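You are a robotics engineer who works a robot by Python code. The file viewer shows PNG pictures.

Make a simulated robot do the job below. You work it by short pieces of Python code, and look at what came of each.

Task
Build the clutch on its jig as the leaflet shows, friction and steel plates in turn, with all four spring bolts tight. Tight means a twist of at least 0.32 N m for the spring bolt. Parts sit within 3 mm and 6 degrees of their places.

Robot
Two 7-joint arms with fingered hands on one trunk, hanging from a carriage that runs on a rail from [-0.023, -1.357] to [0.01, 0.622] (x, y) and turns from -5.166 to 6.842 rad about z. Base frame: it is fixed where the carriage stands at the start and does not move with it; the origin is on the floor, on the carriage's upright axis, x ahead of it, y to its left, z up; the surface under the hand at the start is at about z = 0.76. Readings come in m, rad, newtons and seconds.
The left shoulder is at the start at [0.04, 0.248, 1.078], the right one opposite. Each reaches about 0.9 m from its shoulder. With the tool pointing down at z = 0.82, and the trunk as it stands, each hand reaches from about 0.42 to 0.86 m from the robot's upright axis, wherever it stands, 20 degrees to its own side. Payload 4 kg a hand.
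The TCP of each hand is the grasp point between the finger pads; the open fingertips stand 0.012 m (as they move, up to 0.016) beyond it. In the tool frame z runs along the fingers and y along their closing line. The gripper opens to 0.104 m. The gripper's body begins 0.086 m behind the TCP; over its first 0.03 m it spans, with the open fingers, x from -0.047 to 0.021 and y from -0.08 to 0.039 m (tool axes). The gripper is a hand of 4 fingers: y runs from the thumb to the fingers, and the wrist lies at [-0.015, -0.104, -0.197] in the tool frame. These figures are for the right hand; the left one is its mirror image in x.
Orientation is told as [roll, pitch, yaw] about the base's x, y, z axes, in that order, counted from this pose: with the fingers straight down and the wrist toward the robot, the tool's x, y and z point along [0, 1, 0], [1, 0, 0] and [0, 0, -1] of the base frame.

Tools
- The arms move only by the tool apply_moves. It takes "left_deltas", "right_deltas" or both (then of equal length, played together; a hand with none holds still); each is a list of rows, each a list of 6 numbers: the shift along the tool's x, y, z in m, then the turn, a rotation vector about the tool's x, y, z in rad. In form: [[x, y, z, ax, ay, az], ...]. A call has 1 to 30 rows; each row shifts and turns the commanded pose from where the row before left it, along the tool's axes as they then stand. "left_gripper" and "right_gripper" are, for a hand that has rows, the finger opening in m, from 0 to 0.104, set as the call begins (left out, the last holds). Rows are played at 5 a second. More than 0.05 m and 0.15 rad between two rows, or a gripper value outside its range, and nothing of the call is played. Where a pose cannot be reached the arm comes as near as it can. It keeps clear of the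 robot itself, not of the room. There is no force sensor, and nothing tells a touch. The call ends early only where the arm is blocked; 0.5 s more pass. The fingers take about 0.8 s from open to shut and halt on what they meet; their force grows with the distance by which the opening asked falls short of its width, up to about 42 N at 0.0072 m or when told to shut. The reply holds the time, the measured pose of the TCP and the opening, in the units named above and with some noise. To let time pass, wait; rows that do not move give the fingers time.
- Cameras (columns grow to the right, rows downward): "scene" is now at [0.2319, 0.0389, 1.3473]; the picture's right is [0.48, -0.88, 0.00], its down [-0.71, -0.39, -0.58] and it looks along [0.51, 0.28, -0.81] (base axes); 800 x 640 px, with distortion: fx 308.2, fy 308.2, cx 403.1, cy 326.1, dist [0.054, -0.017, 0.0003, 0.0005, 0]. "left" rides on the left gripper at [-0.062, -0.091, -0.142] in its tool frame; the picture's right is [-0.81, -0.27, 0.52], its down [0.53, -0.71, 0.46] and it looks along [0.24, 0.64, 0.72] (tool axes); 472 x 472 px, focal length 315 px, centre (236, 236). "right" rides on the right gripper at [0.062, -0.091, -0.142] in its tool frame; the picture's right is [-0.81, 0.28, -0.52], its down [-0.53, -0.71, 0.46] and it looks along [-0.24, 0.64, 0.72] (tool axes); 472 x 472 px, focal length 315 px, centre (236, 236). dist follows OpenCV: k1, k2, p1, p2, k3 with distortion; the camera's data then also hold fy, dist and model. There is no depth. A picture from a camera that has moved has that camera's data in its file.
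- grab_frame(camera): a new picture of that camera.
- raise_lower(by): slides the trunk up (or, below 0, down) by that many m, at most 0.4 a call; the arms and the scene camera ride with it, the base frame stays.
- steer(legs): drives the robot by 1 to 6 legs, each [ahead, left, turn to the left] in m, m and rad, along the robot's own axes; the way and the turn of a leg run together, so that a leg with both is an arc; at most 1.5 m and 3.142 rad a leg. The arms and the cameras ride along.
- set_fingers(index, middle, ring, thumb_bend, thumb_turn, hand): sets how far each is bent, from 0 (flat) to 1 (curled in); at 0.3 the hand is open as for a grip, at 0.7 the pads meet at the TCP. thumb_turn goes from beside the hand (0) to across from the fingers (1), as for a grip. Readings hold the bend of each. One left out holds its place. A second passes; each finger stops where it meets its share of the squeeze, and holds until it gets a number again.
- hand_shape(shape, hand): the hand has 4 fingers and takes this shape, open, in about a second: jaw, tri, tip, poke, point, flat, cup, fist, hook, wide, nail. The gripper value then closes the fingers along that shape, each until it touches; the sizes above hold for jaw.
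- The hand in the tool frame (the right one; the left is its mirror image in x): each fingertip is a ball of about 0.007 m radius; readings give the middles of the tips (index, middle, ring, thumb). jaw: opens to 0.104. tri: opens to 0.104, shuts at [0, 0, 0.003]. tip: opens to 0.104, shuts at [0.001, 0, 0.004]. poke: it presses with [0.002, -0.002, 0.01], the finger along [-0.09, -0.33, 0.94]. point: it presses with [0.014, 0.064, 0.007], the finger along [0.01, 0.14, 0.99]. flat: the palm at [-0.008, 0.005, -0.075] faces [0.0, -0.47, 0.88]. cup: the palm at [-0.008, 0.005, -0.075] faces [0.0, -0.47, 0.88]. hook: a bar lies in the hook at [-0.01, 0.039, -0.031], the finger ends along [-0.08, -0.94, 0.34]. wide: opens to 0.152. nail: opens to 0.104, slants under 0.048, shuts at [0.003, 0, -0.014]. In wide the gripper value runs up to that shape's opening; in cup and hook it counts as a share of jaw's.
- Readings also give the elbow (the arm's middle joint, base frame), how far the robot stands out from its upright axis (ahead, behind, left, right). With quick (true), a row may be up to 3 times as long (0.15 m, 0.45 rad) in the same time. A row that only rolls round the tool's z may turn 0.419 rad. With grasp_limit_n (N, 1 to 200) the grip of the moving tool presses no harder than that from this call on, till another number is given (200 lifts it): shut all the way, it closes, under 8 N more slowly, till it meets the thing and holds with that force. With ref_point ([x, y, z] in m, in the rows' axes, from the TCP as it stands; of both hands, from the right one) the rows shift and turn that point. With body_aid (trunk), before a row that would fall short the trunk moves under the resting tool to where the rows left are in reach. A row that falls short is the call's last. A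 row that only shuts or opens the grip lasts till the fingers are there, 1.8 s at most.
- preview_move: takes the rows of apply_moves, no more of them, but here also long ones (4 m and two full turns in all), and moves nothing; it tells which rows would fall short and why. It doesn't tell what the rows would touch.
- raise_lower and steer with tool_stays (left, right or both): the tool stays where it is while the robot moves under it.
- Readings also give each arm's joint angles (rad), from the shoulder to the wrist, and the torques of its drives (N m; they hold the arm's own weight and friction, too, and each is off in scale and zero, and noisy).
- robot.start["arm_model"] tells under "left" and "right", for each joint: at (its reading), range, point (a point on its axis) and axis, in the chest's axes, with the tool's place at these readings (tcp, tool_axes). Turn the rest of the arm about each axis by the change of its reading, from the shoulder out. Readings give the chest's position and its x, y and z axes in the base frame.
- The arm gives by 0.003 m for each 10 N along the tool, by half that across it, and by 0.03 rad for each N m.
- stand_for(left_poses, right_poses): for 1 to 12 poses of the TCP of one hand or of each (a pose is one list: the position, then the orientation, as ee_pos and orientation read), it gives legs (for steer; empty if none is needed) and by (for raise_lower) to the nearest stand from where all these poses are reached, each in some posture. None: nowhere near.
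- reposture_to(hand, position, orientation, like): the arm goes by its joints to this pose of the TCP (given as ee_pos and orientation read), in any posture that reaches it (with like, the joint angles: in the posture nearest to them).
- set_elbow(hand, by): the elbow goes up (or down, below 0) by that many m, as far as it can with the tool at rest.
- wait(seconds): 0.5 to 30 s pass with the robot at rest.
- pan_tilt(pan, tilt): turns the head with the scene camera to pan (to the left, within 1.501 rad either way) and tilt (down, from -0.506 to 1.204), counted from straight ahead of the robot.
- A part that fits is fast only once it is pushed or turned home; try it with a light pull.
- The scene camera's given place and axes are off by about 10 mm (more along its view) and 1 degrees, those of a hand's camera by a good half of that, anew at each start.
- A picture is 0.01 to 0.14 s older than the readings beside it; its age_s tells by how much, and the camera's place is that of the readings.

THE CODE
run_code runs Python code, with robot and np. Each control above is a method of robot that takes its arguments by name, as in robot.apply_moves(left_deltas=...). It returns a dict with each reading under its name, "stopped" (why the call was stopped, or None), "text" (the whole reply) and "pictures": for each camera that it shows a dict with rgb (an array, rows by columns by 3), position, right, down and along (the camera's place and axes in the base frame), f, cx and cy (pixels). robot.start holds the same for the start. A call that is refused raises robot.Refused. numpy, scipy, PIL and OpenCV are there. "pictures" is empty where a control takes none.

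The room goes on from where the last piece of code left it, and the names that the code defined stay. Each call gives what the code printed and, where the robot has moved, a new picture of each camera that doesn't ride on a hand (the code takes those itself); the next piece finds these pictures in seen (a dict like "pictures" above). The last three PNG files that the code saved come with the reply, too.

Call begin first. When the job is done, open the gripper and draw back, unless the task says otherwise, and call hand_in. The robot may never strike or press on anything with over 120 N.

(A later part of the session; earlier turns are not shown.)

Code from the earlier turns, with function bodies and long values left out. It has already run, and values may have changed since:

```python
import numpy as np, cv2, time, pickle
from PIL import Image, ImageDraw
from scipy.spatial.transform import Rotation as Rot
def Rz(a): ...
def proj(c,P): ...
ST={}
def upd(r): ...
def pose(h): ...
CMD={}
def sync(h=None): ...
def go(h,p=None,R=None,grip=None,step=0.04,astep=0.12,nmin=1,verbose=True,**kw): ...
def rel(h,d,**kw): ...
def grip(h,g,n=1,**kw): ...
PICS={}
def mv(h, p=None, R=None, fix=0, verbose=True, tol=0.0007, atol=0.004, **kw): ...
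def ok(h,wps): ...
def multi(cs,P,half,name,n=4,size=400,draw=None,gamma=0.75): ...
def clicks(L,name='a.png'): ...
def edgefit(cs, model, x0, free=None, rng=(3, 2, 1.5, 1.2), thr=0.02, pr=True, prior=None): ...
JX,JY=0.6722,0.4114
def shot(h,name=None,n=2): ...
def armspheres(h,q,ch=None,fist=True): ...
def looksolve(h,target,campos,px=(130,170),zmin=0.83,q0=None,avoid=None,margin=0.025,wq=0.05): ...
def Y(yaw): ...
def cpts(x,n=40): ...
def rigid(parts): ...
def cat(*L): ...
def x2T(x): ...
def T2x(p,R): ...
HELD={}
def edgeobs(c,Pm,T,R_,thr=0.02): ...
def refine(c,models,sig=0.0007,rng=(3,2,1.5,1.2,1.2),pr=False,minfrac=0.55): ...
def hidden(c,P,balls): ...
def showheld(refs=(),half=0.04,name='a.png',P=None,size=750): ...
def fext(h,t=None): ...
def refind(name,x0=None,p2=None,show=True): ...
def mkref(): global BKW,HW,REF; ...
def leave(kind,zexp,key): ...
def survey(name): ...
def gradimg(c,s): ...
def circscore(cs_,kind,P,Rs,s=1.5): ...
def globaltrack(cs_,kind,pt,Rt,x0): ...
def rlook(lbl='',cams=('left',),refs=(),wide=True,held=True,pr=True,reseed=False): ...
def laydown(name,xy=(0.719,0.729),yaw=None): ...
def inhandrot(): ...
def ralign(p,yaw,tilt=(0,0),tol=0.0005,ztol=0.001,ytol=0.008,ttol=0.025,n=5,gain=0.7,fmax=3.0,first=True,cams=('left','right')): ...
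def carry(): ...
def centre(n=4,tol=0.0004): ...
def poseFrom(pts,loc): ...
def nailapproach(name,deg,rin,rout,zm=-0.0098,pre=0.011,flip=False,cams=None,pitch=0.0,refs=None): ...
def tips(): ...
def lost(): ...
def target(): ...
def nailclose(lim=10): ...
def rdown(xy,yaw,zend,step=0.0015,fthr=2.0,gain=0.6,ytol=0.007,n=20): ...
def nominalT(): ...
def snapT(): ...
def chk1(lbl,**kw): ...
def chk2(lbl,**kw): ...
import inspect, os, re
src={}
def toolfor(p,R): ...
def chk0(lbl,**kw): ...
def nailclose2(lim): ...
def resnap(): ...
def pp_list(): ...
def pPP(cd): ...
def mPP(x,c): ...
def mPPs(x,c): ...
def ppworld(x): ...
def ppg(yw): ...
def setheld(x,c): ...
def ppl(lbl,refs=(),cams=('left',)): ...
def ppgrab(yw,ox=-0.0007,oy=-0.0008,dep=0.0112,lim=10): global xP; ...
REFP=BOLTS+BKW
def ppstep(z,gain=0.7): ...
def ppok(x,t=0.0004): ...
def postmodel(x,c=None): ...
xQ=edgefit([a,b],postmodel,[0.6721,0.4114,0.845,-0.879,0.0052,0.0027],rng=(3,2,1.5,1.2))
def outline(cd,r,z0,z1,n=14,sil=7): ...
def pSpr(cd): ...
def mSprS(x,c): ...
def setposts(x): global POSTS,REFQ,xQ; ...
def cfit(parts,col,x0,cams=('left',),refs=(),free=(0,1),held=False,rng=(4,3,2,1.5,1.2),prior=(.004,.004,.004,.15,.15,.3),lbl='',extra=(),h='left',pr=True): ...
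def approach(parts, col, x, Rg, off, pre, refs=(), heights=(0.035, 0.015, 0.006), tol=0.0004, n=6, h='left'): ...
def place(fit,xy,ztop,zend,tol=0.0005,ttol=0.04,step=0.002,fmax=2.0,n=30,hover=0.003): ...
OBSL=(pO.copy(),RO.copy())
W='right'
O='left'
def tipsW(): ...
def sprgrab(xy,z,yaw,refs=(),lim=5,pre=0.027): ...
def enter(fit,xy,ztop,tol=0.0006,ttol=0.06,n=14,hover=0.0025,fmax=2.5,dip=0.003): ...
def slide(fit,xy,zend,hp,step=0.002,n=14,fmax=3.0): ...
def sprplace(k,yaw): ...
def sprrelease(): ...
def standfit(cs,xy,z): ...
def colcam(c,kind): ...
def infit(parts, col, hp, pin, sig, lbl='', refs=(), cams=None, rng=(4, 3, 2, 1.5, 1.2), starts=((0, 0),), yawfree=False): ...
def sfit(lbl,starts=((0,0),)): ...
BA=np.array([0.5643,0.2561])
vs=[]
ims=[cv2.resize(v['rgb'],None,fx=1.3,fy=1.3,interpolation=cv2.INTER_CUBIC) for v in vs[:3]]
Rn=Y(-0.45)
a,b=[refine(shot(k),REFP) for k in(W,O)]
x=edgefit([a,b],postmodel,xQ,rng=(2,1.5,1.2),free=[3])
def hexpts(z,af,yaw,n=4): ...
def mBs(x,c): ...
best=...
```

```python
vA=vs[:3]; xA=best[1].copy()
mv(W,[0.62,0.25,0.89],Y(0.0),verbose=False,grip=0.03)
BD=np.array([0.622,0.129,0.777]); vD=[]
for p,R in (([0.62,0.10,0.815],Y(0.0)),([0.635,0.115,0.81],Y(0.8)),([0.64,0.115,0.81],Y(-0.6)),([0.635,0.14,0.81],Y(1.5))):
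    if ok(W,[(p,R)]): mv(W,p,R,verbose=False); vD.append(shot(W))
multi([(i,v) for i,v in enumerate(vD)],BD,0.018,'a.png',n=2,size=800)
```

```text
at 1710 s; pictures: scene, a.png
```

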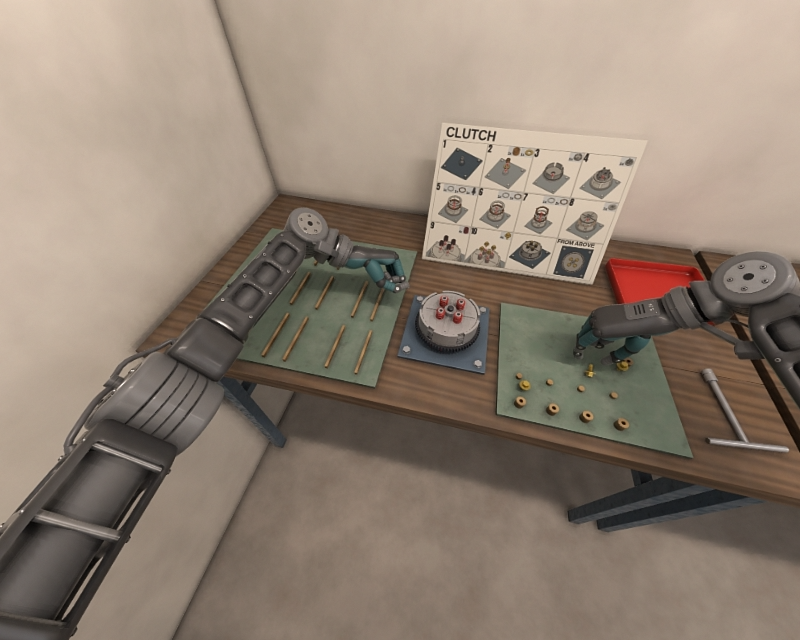

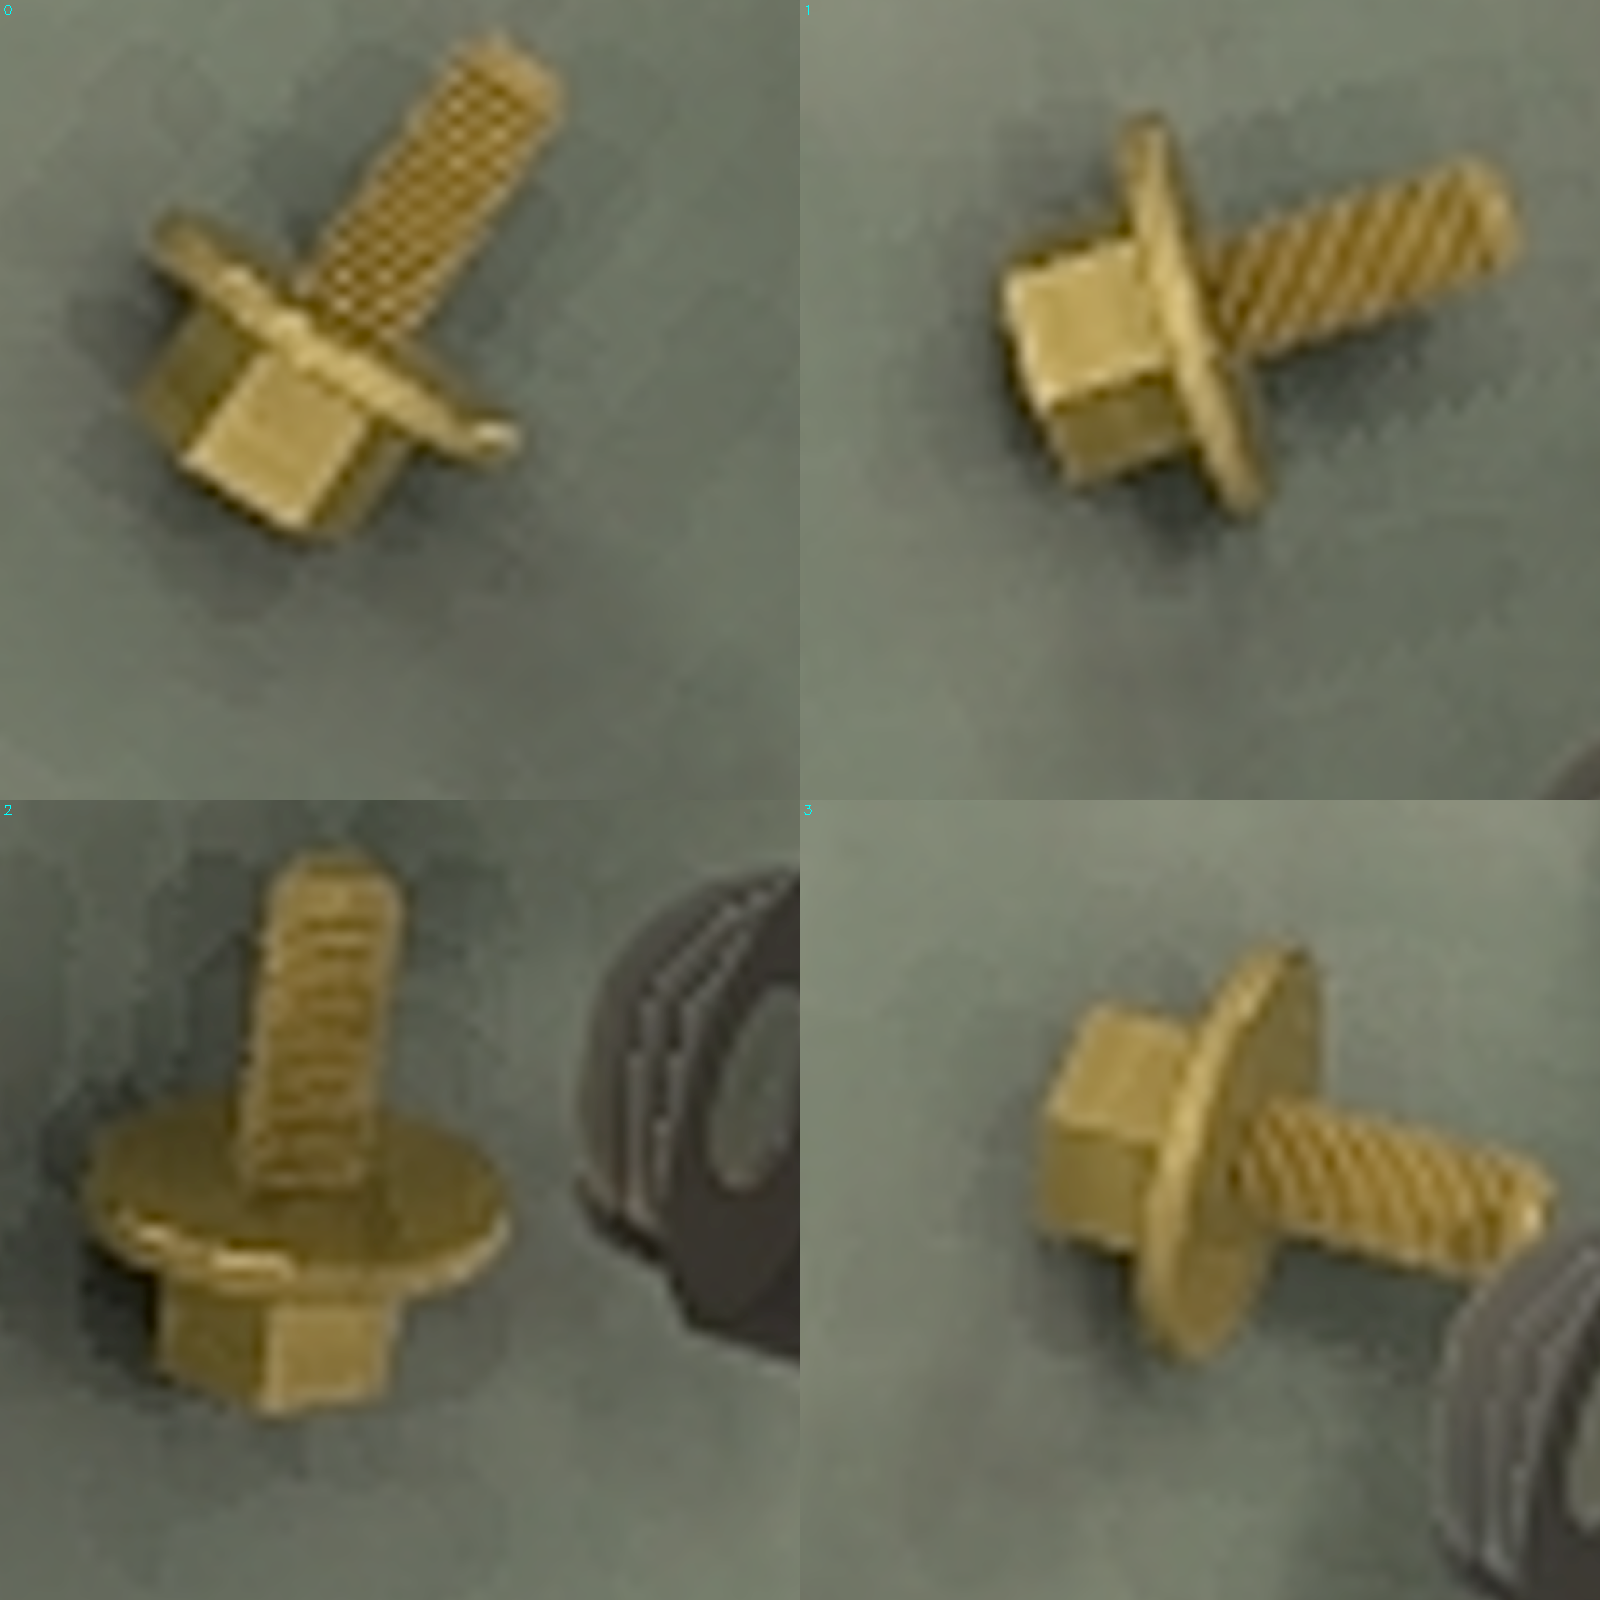

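```python
open('lib29.py','w').write('''
BO=dict(L=0.014,tf=0.0016,rf=0.0095,H=0.0218,af=0.0101,rs=0.00285)
def pBolt(cd,hexon=True):
    L,tf,rf,H,af,rs=[BO[k] for k in('L','tf','rf','H','af','rs')]; cd=np.array(cd); a=np.arctan2(cd[1],cd[0]); up=cd[2]>L+tf/2; parts=[]
    def arc(r,z,t0,t1,n):
        t=a+np.linspace(t0,t1,n); return np.stack([r*np.cos(t),r*np.sin(t),0*t+z],1),np.stack([-np.sin(t),np.cos(t),0*t],1)
    h=np.pi/2
    parts+=[arc(rf,L+tf if up else L,h+0.1,3*h-0.1,18),arc(rf,L if up else L+tf,-h+0.1,h-0.1,18)]
    parts.append(arc(rs*0.9,0.0002,-1.1,1.1,6) if up else arc(rs*0.9,0.0002,2*h-1.1,2*h+1.1,6))
    for s in(-1,1):
        t=a+s*h; z=np.linspace(0.0012,L-0.001,10); parts.append((np.stack([0*z+rs*np.cos(t),0*z+rs*np.sin(t),z],1),np.tile([0,0,1.],(10,1))))
    if hexon:
        P,T=hexpts(H,af,0.0,4)
        if cd[2]<H:
            k=(P[:,:2]@cd[:2])>0; P,T=P[k],T[k]
        parts.append((P,T)); rc=af/np.sqrt(3)
        for k in range(6):
            t=np.pi/6+k*np.pi/3
            if np.cos(t-a)>-0.5:
                z=np.linspace(L+tf+0.0012,H-0.0012,3); parts.append((np.stack([0*z+rc*np.cos(t),0*z+rc*np.sin(t),z],1),np.tile([0,0,1.],(3,1))))
    P,T=cat(*parts); d=cd-P; d/=np.linalg.norm(d,axis=1)[:,None]; s=np.linspace(0.0008,0.03,60); Q=P[:,None]+d[:,None]*s[None,:,None]; r=np.hypot(Q[...,0],Q[...,1]); z=Q[...,2]
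    hid=((r<rf-0.0001)&(z>L-0.0002)&(z<L+tf+0.0002)&(s[None]>0.0012))|((r<af/2-0.0002)&(z>L)&(z<H-0.0002))|((r<rs-0.0003)&(z>0.0005)&(z<L))
    # the silhouette points of the flange are never hidden by the flange itself
    own=np.zeros(len(P),bool); own[:36]=True
    hid[own]=(((r<af/2+0.0003)&(z>L+tf)&(z<H+0.0002))|((r<rs+0.0002)&(z>0)&(z<L)))[own]
    v=~hid.any(1); return P[v],T[v]
def score(cs,model,x): return np.mean(np.concatenate([(lambda o:o[0]*np.exp(-0.5*(o[3]/0.55)**2))(edgeobs(c,*model(x,c),1.5)) for c in cs]))
def boltfit(cs,x0,free=range(6),rng=(3,2,1.5,1.2),yaws=(0,),prior=None):
    best=None; cs=[dict(c) for c in cs]; model=rigid(lambda c,x:c['pts'])
    for dy in yaws:
        p,R=x2T(x0); x=T2x(p,R@Rz(dy))
        for rr in (rng[:2],rng[2:]):
            p,R=x2T(x)
            for c in cs: c['pts']=pBolt(R.T@(c['position']-p))
            x=edgefit(cs,model,x,free=list(free),rng=rr,pr=False,prior=prior)
        sc=score(cs,model,x)
        if best is None or sc>best[0]: best=(sc,x)
    print('bolt',np.round(best[1],4),'sc %.2f'%best[0]); return best[1]
def showbolt(cs,x,name='a.png',half=0.018,size=600,n=3):
    ims=[]; p,R=x2T(x)
    for c in cs:
        multi([(c['cam'],c)],p+R[:,2]*0.012,half,'_t.png',n=1,size=size,draw=[p+pBolt(R.T@(c['position']-p))[0]@R.T]); ims.append(np.array(Image.open('_t.png')))
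    os.remove('_t.png'); n=min(n,len(ims))
    while len(ims)%n: ims.append(ims[0]*0)
    Image.fromarray(np.vstack([np.hstack(ims[i:i+n]) for i in range(0,len(ims),n)])).save(name)
''')
exec(open('lib29.py').read())
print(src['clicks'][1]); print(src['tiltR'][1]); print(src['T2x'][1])
tipD=clicks('a.png',[(520,75),(1490,215),(335,885),(1520,1225)]) if False else None
xA6=boltfit(vA,[xA[0],xA[1],0.768,0,0,xA[4]],free=[0,1,2,5]); showbolt(vA,xA6,'b.png')
```

```text
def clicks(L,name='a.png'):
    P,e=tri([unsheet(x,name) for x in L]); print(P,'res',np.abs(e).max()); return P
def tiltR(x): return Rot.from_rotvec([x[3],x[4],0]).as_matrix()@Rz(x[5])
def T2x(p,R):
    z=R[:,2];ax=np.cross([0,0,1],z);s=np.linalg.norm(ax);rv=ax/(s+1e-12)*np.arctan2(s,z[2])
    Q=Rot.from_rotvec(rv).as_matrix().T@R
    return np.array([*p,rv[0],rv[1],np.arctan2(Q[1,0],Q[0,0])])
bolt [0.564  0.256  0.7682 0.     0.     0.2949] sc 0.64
at 1710 s; pictures: b.png
```

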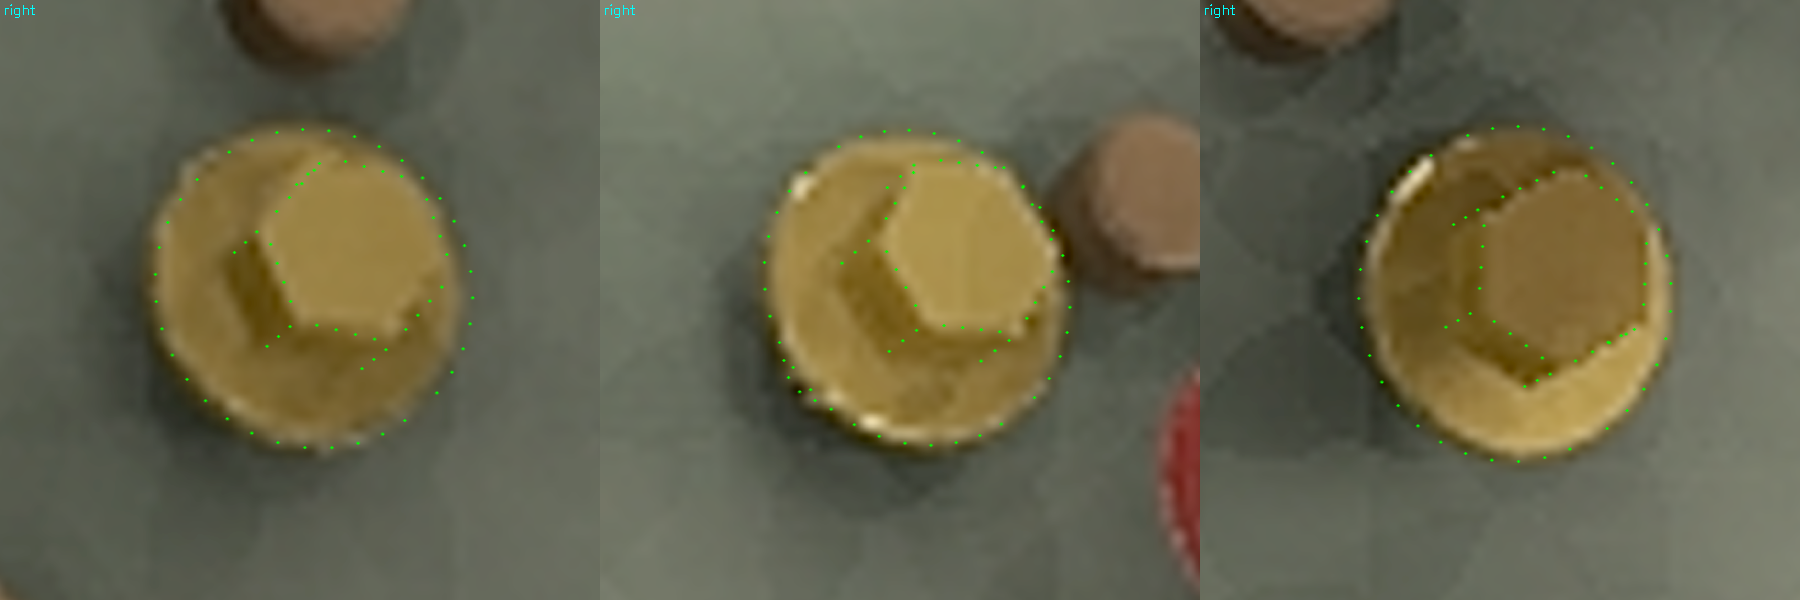

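```python
import inspect, time, os
a=shot(W); b=shot(O)
Image.fromarray(np.hstack([cv2.resize(a['rgb'],None,fx=2,fy=2,interpolation=cv2.INTER_CUBIC),cv2.resize(b['rgb'],None,fx=2,fy=2,interpolation=cv2.INTER_CUBIC)])).save('a.png')
s=robot.grab_frame(camera='scene')['pictures']['scene']
Image.fromarray(cv2.resize(s['rgb'],None,fx=2,fy=2,interpolation=cv2.INTER_CUBIC)).save('b.png')
print(list(PICS.keys()))
print(robot.start['text'][:3000])
```

```text
['r', 'l', 'lf1', 'lf2', 'lf3', 's1', 's2', 's3', 'cr0', 'cr1', 'cr2', 'cr3', 'cr4', 'cr8', 'cr9', 'cr10', 'cr11', 'cl0', 'cl1', 'cl2', 'cl3', 'cl4', 'cl5', 'cl6', 'cl7', 'cl8', 'cl9', 'cl10', 'cl11', 'cl12', 'F3a', 'F3b', 'F3c', 'sc']
time_s: 0.0
left_ee_pos: [0.3736, 0.5148, 1.0518]
left_orientation: [0.0, 0.0, -0.002]
left_finger_gap: 0.1036
left_shape: jaw
left_bend: [0.3, 0.3, 0.3, 0.3, 0.97]
left_fingertips: [[-0.0058, 0.0582, 0.0031], [0.011, 0.0587, 0.0042], [0.0288, 0.0601, -0.0005], [-0.0005, -0.0589, 0.0018]]
left_joint angles: [-0.365, 1.236, 1.124, 2.059, 1.456, -1.73, 0.185]
left_joint torques: [5.47, 12.62, 7.27, 0.06, -0.13, 0.74, 0.17]
left_elbow: [0.0236, 0.5619, 1.0005]
right_ee_pos: [0.635, 0.0252, 1.0884]
right_orientation: [0.0, -0.001, -0.003]
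right_finger_gap: 0.1036
right_shape: jaw
right_bend: [0.3, 0.3, 0.3, 0.3, 0.97]
right_fingertips: [[0.0064, 0.0582, 0.0025], [-0.0109, 0.0591, 0.004], [-0.0284, 0.059, -0.0005], [0.0004, -0.0591, 0.0029]]
right_joint angles: [1.888, 0.171, -1.447, 1.204, -1.895, 1.515, -2.121]
right_joint torques: [17.88, 1.01, 7.06, -2.1, -0.58, -0.47, 0.05]
right_elbow: [0.3487, -0.275, 1.1842]
trunk travel left (down, up): [-0.2, 0.563]
robot x, y, heading: [-0.0006, 0.0019, 0.002]
stands out: [0.712, 0.094, 0.627, 0.346]
chest position: [-0.0008, 0.0, 1.0785]
chest axes: [[1.0, 0.0, 0.0], [0.0, 1.0, 0.0], [0.0, 0.0, 1.0]]
head pan, tilt: [0.496, 0.948]
at 1710 s; pictures: a.png, b.png
```

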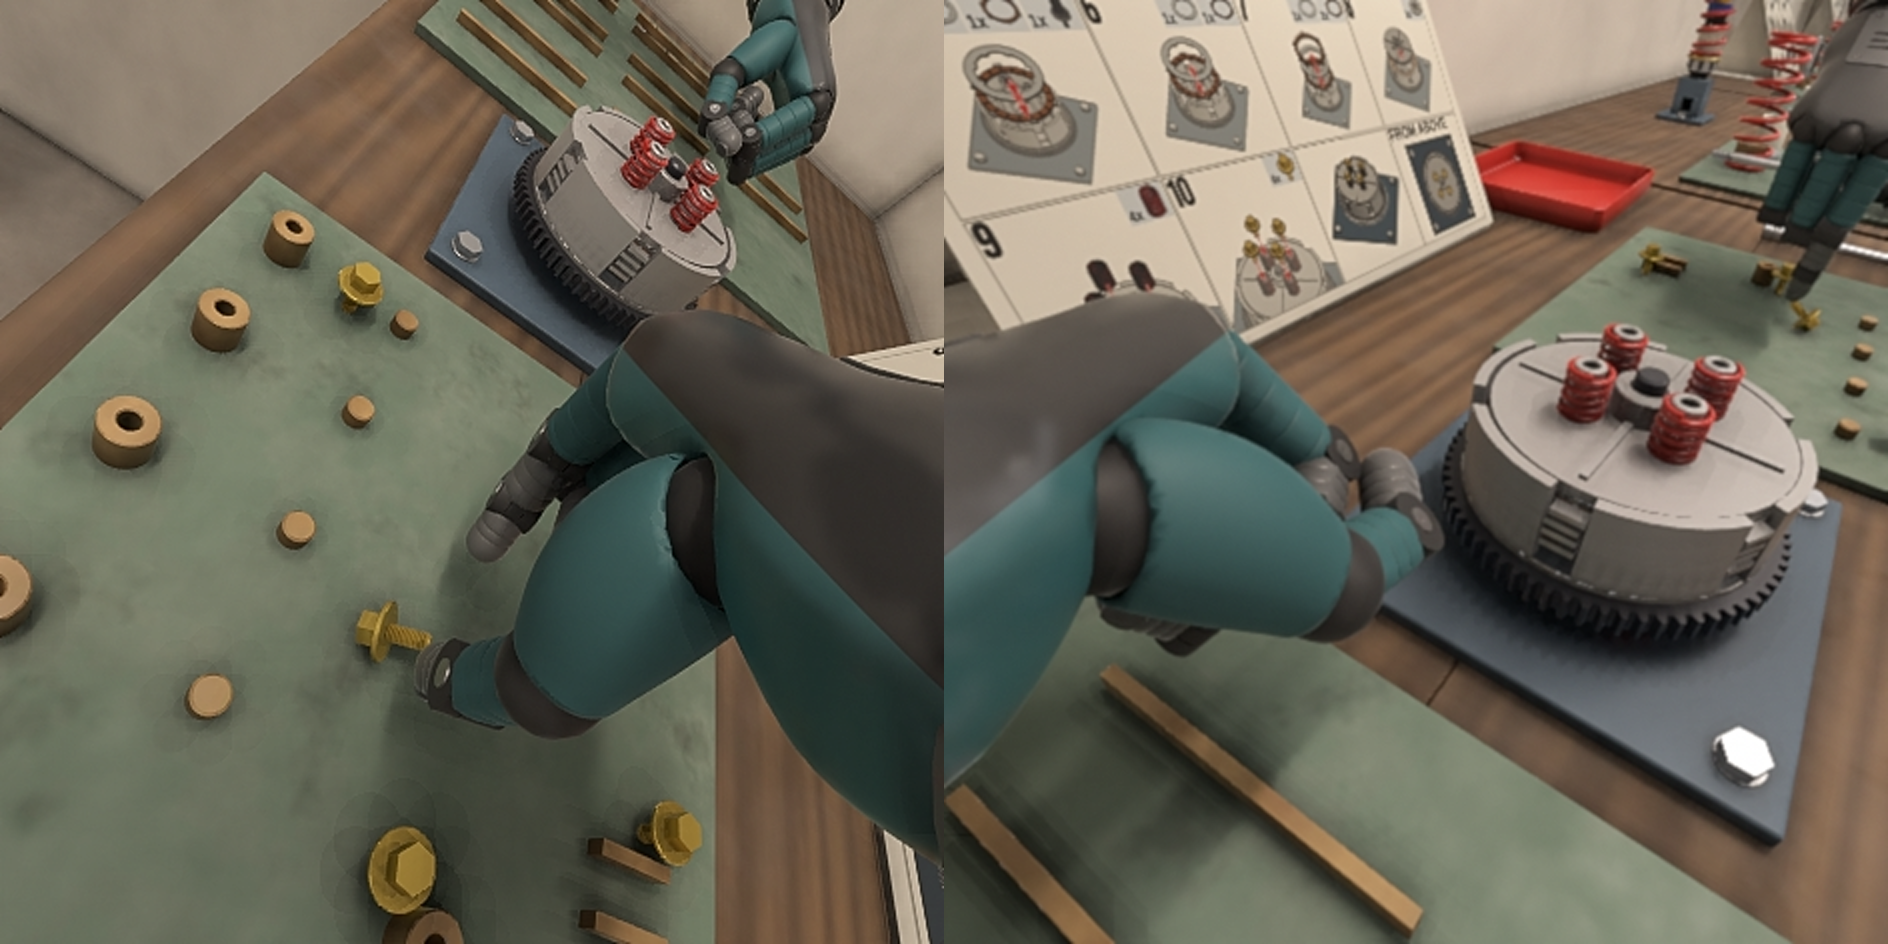

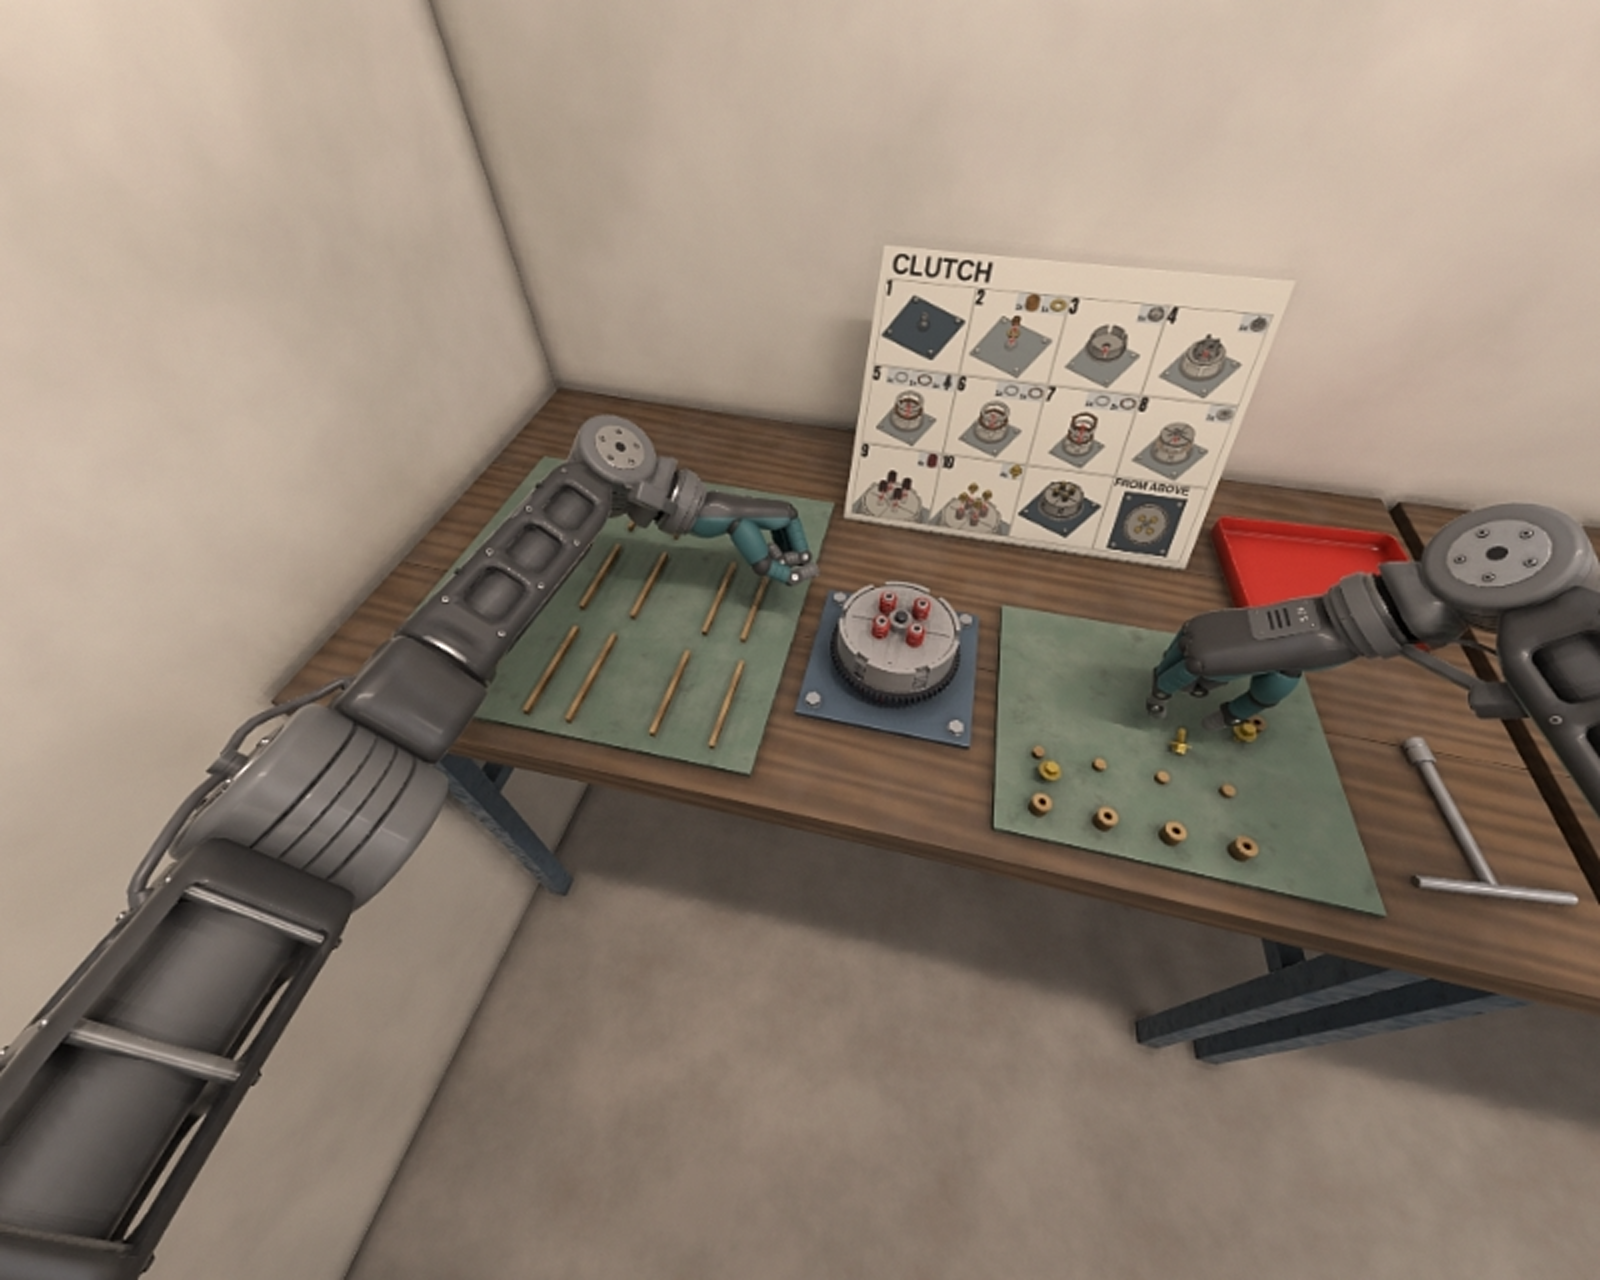

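```python
import re,glob
allsrc={}
files=sorted(glob.glob('/workdir/runs/start0/lib*.py'),key=lambda s:(int(re.findall(r'lib(\d+)',s)[0]),s))
import ast
for fn in files:
    t=open(fn).read()
    try:
        for nd in ast.parse(t).body:
            if isinstance(nd,ast.FunctionDef): allsrc[nd.name]=(fn,ast.get_source_segment(t,nd))
    except Exception as e: print(fn,e)
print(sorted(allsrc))
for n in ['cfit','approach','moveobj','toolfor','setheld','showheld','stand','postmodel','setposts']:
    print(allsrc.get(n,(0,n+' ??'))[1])
```

```text
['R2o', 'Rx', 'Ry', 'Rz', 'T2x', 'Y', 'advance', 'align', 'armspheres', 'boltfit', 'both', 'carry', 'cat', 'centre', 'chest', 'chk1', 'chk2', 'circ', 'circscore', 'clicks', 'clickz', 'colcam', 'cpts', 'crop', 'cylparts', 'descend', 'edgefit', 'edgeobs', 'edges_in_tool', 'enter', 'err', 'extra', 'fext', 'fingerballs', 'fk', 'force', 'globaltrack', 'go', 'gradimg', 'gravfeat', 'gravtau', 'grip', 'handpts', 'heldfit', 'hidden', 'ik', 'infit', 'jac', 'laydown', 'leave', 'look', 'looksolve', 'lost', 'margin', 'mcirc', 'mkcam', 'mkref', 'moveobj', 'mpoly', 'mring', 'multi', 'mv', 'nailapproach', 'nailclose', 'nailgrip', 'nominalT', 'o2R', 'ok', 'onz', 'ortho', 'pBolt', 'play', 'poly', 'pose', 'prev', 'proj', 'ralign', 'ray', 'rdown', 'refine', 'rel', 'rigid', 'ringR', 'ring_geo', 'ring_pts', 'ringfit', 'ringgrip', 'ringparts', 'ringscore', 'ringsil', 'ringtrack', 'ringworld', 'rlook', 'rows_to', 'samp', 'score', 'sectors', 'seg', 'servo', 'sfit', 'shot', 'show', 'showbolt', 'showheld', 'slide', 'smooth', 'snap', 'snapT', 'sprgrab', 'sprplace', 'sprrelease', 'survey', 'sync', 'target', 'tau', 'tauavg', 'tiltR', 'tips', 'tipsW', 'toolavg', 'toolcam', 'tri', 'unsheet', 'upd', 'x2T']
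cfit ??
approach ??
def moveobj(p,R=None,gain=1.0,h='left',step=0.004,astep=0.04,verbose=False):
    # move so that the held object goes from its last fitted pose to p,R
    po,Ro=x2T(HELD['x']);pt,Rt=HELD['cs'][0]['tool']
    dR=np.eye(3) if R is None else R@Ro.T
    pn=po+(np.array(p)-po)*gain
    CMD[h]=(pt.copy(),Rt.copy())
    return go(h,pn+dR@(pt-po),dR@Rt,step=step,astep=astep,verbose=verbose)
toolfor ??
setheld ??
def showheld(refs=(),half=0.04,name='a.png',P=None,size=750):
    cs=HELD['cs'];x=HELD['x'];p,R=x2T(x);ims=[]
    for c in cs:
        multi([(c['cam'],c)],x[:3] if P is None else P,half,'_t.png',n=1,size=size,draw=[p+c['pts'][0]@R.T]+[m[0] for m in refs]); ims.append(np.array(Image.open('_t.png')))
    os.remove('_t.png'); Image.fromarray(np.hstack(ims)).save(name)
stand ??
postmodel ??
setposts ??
at 1710 s; pictures: none, as the robot has not moved
```

```python
code='''
def fingerballs(h='left'):
    tp=np.array(ST[h+'_fingertips']); sh=ST[h+'_shape']; out=[]
    for i in ([0,3] if sh in('tip','nail') else [0,1,3] if sh=='tri' else [0,1,2,3]):
        t=tp[i]; s=1 if i<3 else -1; y=abs(t[1])
        a=np.interp(y,[0.007,0.025,0.042,0.06],[0.65,0.4,0.1,-0.2]) if i<3 else np.interp(y,[0.007,0.025,0.042,0.06],[0.7,0.5,0.3,0.0])
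        if sh=='nail' and t[2]<-0.008: a=1.5
        for L in (0,0.006,0.012,0.018,0.025,0.032,0.04):
            aa=a if L<0.02 or a>1.4 else a*0.8
            out.append([*(t+L*np.array([0,s*np.sin(aa),-np.cos(aa)])),0.0079 if L<0.01 else 0.0095])
    out=np.array(out); p,R=pose(h); return p+out[:,:3]@R.T,out[:,3]
def bfit(cs,x0,free=(0,1,5),rng=(3,2,1.5,1.2),yaws=(0,),prior=None,fb=None,lbl='',shifts=((0,0),)):
    best=None; model=rigid(lambda c,x:c['pts'])
    for dy in yaws:
      for sh in shifts:
        p,R=x2T(x0); x=T2x(p+np.array([*sh,0]),R@Rz(dy)); cc=[dict(c) for c in cs]
        for rr in (rng[:2],rng[2:]):
            p,R=x2T(x)
            for c in cc:
                P,T=pBolt(R.T@(c['position']-p))
                if fb is not None: v=~hidden(c,p+P@R.T,fb); P,T=P[v],T[v]
                c['pts']=(P,T)
            x=edgefit(cc,model,x,free=list(free),rng=rr,pr=False,prior=prior)
        sc=score(cc,model,x)
        if best is None or sc>best[0]: best=(sc,x,cc)
    sc,x,cc=best; HELD['x']=x; HELD['cs']=cc; HELD['sc']=sc; pt,Rt=cc[0]['tool']; p,R=x2T(x)
    print(lbl,'bolt',np.round(x,4),'sc %.2f'%sc,'flange in tool',np.round(Rt.T@(p+R[:,2]*0.0148-pt)*1000,1),'F',np.round(fext(cc[0]['cam']),1)); return x
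'''
open('/workdir/runs/start0/lib30.py','w').write(code); exec(code)
sync(W); rel(W,[0,0,0.05],verbose=False)
upd(robot.hand_shape(shape='nail',hand=W)); grip(W,0.032,n=3,verbose=False); print(tipsW())
Rg=Y(1.35); print(ok(W,[([0.564,0.256,0.83],Rg),([0.564,0.256,0.775],Rg)]))
mv(W,[0.564,0.256,0.84],Rg); mv(W,[0.564,0.256,0.805],Rg)
c=shot(W); x=bfit([c],xA6,fb=fingerballs(W),shifts=((0,0),(0.001,0),(-0.001,0),(0,0.001),(0,-0.001))); showheld(half=0.035,size=900,P=x[:3]+[0,0,0.015])
print(proj(shot(O),x[:3]))
```

```text
[  1.6  22.8 -13.3   1.8 -24.2 -14.8]
True
right p [0.5622 0.2571 0.8381] o [0.002 0.005 1.35 ] gap 0.0319 err mm [-1.8  1.1 -1.9] mrad [-4.  3. -0.] t 1715.3
right p [0.5633 0.2539 0.8059] o [-0.005  0.002  1.35 ] gap 0.0319 err mm [-0.7 -2.1  0.9] mrad [-3. -4.  0.] t 1716.1
 bolt [0.5642 0.2554 0.7682 0.     0.     0.3175] sc 0.71 flange in tool [-0.1  2.6 22.7] F [ 0.  -0.1 -0.1]
[472.8353 223.0929]
at 1716 s; pictures: scene, a.png
```

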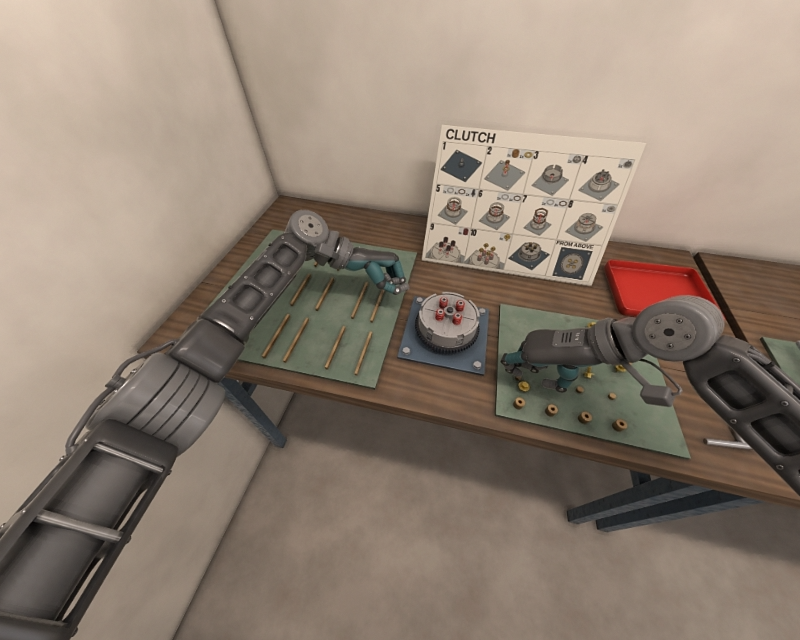

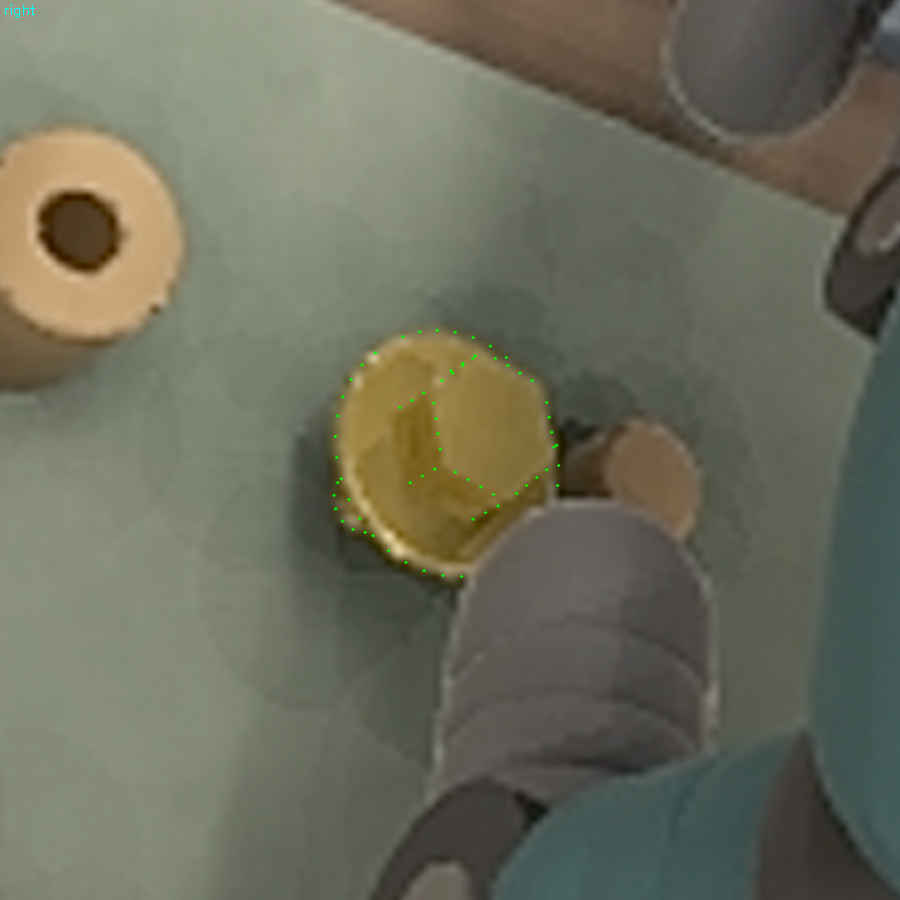

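```python
for g,l in [(0.0215,5),(0.0165,5),(0.0125,5),(0.0,5)]:
    grip(W,g,n=2,verbose=False,grasp_limit_n=l); print(g,tipsW(),ST[W+'_finger_gap'],ST[W+'_bend'],np.round(np.array(ST[W+'_fingertips'])[1:3]*1000))
grip(W,0.03,n=3,verbose=False); print(tipsW())
print(OBSL, pose(O))
p,R,q=looksolve(O,[0.564,0.256,0.785],np.array([0.50,0.47,0.90]),zmin=0.80)
print(np.round(ST[O+'_joint angles'],2))
X,r=armspheres(O,q); print(np.round(np.c_[X,r],3))
```

```text
0.0215 [  3.3  18.4 -13.6   2.1 -18.6 -15.2] 0.0221 [0.72, 0.93, 0.95, 0.5, 1.0] [[ -9.  -3. -47.]
 [-25.  -8. -56.]]
0.0165 [  3.2  14.6 -14.6   3.6 -15.5 -14.4] 0.0173 [0.73, 0.94, 0.95, 0.5, 1.0] [[ -8.  -4. -48.]
 [-25.  -7. -56.]]
0.0125 [  3.2  12.2 -14.9   3.4 -11.8 -15.8] 0.0123 [0.74, 0.95, 0.97, 0.5, 1.0] [[ -8.  -4. -51.]
 [-25.  -7. -59.]]
0.0 [  5.3   2.9 -14.    3.3  -7.3 -16. ] 0.0001 [0.76, 0.95, 0.97, 0.5, 1.0] [[ -8.  -3. -50.]
 [-25.  -7. -59.]]
[  1.7  22.3 -14.2   2.1 -22.5 -15.2]
(array([0.7059, 0.5221, 0.8115]), array([[ 0.5741,  0.7429, -0.3441],
       [ 0.5287, -0.6573, -0.537 ],
       [-0.6252,  0.1264, -0.7702]])) (array([0.7055, 0.5231, 0.8093]), array([[ 0.5684,  0.7473, -0.3441],
       [ 0.5318, -0.6528, -0.5395],
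       [-0.6278,  0.1237, -0.7685]]))
look p [0.6194 0.376  0.8031] o [-0.0189 -0.3697 -1.1257] cam [0.5001 0.47   0.9   ] px [341. 170.] q [ 1.01  0.42 -0.97  1.5   1.35 -0.88 -0.36] cost 0.002
[ 1.25  0.29 -0.84  0.58  1.84 -1.3  -0.48]
[[0.607 0.357 0.829 0.012]
 [0.62  0.376 0.857 0.03 ]
 [0.639 0.384 0.857 0.03 ]
 [0.599 0.421 0.848 0.025]
 [0.613 0.421 0.888 0.04 ]
 [0.592 0.467 0.906 0.045]
 [0.564 0.536 0.949 0.07 ]
 [0.498 0.483 0.91  0.035]
 [0.316 0.775 0.87  0.07 ]
 [0.366 0.727 0.886 0.06 ]
 [0.415 0.68  0.902 0.055]
 [0.465 0.632 0.918 0.05 ]
 [0.514 0.584 0.933 0.05 ]]
at 1722 s; pictures: scene
```

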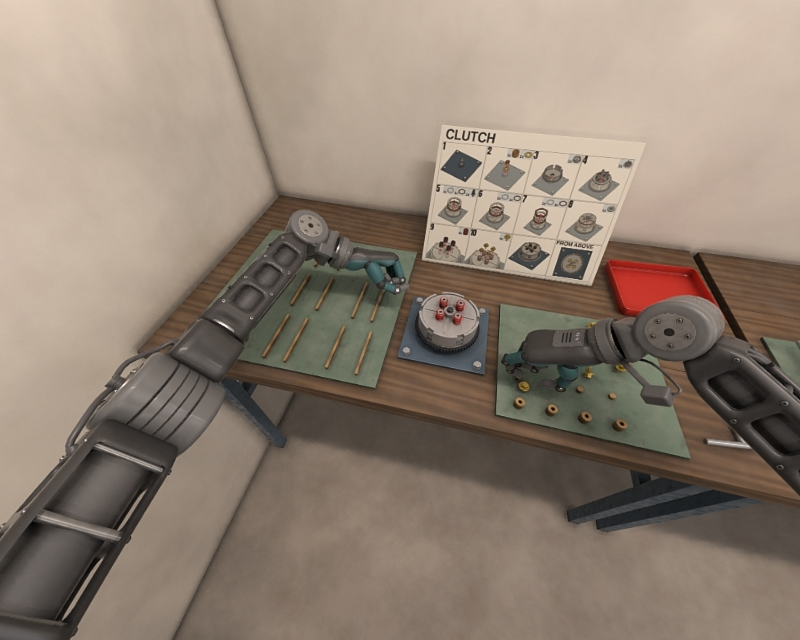

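```python
code='''
def bapproach(x,Rg,off=(0.0029,-0.0003,-0.0092),heights=(0.016,0.007,0.0),tol=0.0005,free=(0,1,5),h=None):
    h=h or W; off=np.array(off); x=np.array(x)
    for H in heights:
        for i in range(5):
            p,R=x2T(x); tg=p+R[:,2]*0.0148-Rg@(off+[0,0,H])
            pt,Rt=HELD['cs'][0]['tool']; e=tg-pt
            if i>0 and np.linalg.norm(e[:2])<(tol if H<0.008 else 0.001) and abs(e[2])<(0.0005 if H==0 else 0.002): break
            CMD[h]=(pt.copy(),Rt.copy()); er=np.linalg.norm(Rot.from_matrix(Rg@Rt.T).as_rotvec())
            go(h,pt+e*(1 if i==0 else 0.7),Rg if er>0.006 else Rt,step=0.006,verbose=False)
            x=bfit([shot(h)],x,free=free,fb=fingerballs(h),lbl='h%.0f'%(H*1000))
            if fext(h)[2]>5: raise RuntimeError('contact')
    return x
'''
open('/workdir/runs/start0/lib30.py','a').write(code); exec(code)
x=bfit([shot(W)],x,fb=fingerballs(W))
x=bapproach(x,Y(1.35)); print(tipsW()); showheld(half=0.035,size=900,P=x[:3]+[0,0,0.015])
```

```text
bolt [0.5643 0.2555 0.7682 0.     0.     0.3967] sc 0.64 flange in tool [-0.4  2.7 22.7] F [-0.  -0.2 -0.2]
h16 bolt [0.5634 0.255  0.7682 0.     0.     0.3609] sc 0.76 flange in tool [ 4.  -1.3  7.4] F [ 0.1  0.1 -0.4]
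h16 bolt [0.5645 0.2555 0.7682 0.     0.     0.3584] sc 0.71 flange in tool [ 4.2 -0.   8.2] F [ 0.2 -0.1 -0. ]
h16 bolt [0.564  0.2549 0.7682 0.     0.     0.3349] sc 0.72 flange in tool [ 2.3 -0.3  7.3] F [-0.5 -0.8  0.6]
h7 bolt [0.5638 0.2552 0.7682 0.     0.     0.3556] sc 0.72 flange in tool [ 3.5 -3.  -3.8] F [-0.7 -0.5  0.3]
h7 bolt [0.5634 0.256  0.7682 0.     0.     0.3625] sc 0.71 flange in tool [ 3.6  0.8 -3. ] F [ 0.2 -0.2 -0.3]
h7 bolt [0.5646 0.2554 0.7682 0.     0.     0.4181] sc 0.77 flange in tool [ 3.2 -0.5 -1.4] F [ 0.1 -0.1 -0.2]
h0 bolt [0.5635 0.2549 0.7682 0.     0.     0.3798] sc 0.80 flange in tool [ 3.3 -0.7 -9. ] F [-0.4 -0.6  0.3]
h0 bolt [0.5635 0.2549 0.7682 0.     0.     0.3836] sc 0.80 flange in tool [ 3.2 -0.7 -9.1] F [-0.1 -0.1 -0. ]
[  1.7  22.3 -14.2   2.1 -22.5 -15.2]
at 1728 s; pictures: scene, a.png
```

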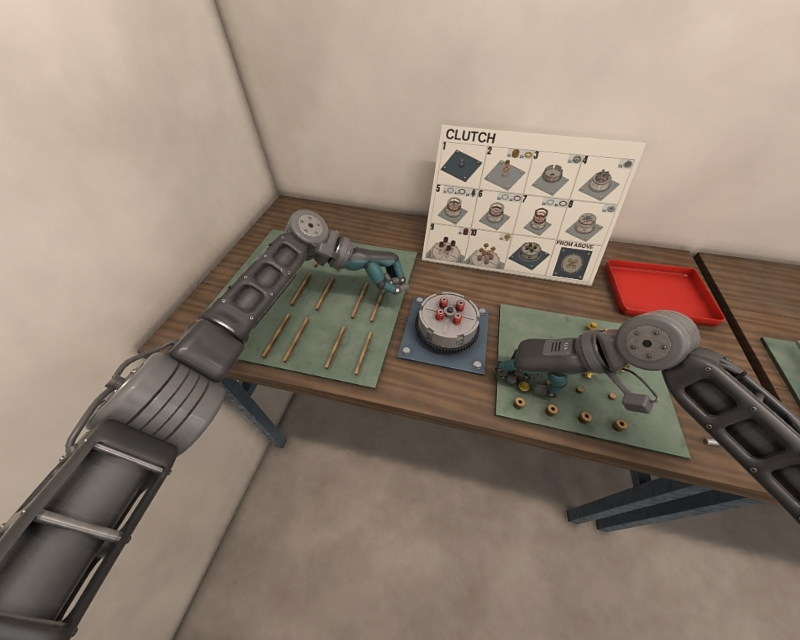

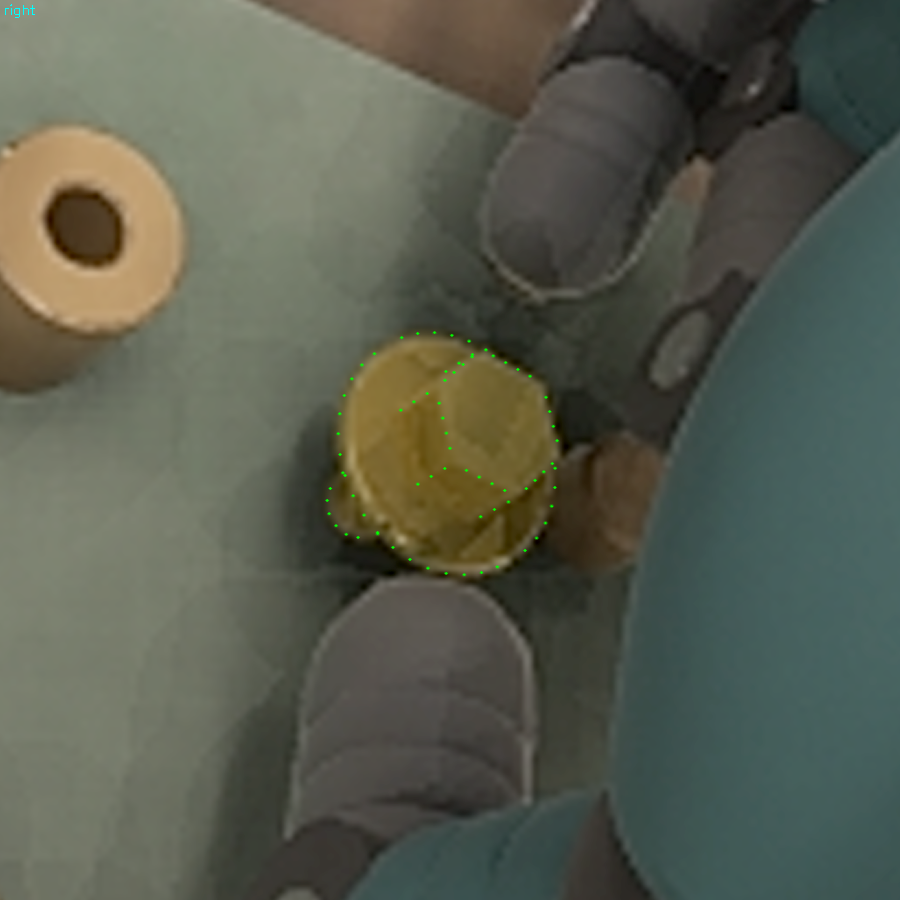

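```python
ims=[]
for g,l in [(0.0215,4),(0.0165,4)]:
    grip(W,g,n=2,verbose=False,grasp_limit_n=l); c=shot(W); ims.append((str(g),c)); x=bfit([c],x,free=(0,1,3,4,5),fb=fingerballs(W),prior=(.001,.001,1,.1,.1,.3)); print(g,tipsW(),ST[W+'_finger_gap'])
multi(ims,x[:3]+[0,0,0.015],0.03,'a.png',n=2,size=800)
```

```text
bolt [ 0.5634  0.255   0.7682 -0.0001  0.0094  0.3729] sc 0.82 flange in tool [ 3.2 -0.6 -9. ] F [ 0.1 -0.3 -0.1]
0.0215 [  3.8  17.  -13.2   2.6 -19.7 -16.1] 0.0212
 bolt [ 0.5634  0.2549  0.7682 -0.0039  0.0058  0.3622] sc 0.80 flange in tool [ 3.2 -0.6 -9. ] F [-0.1 -0.4 -0.2]
0.0165 [  2.5  16.4 -13.1   3.5 -16.2 -15.5] 0.0166
at 1730 s; pictures: scene, a.png
```

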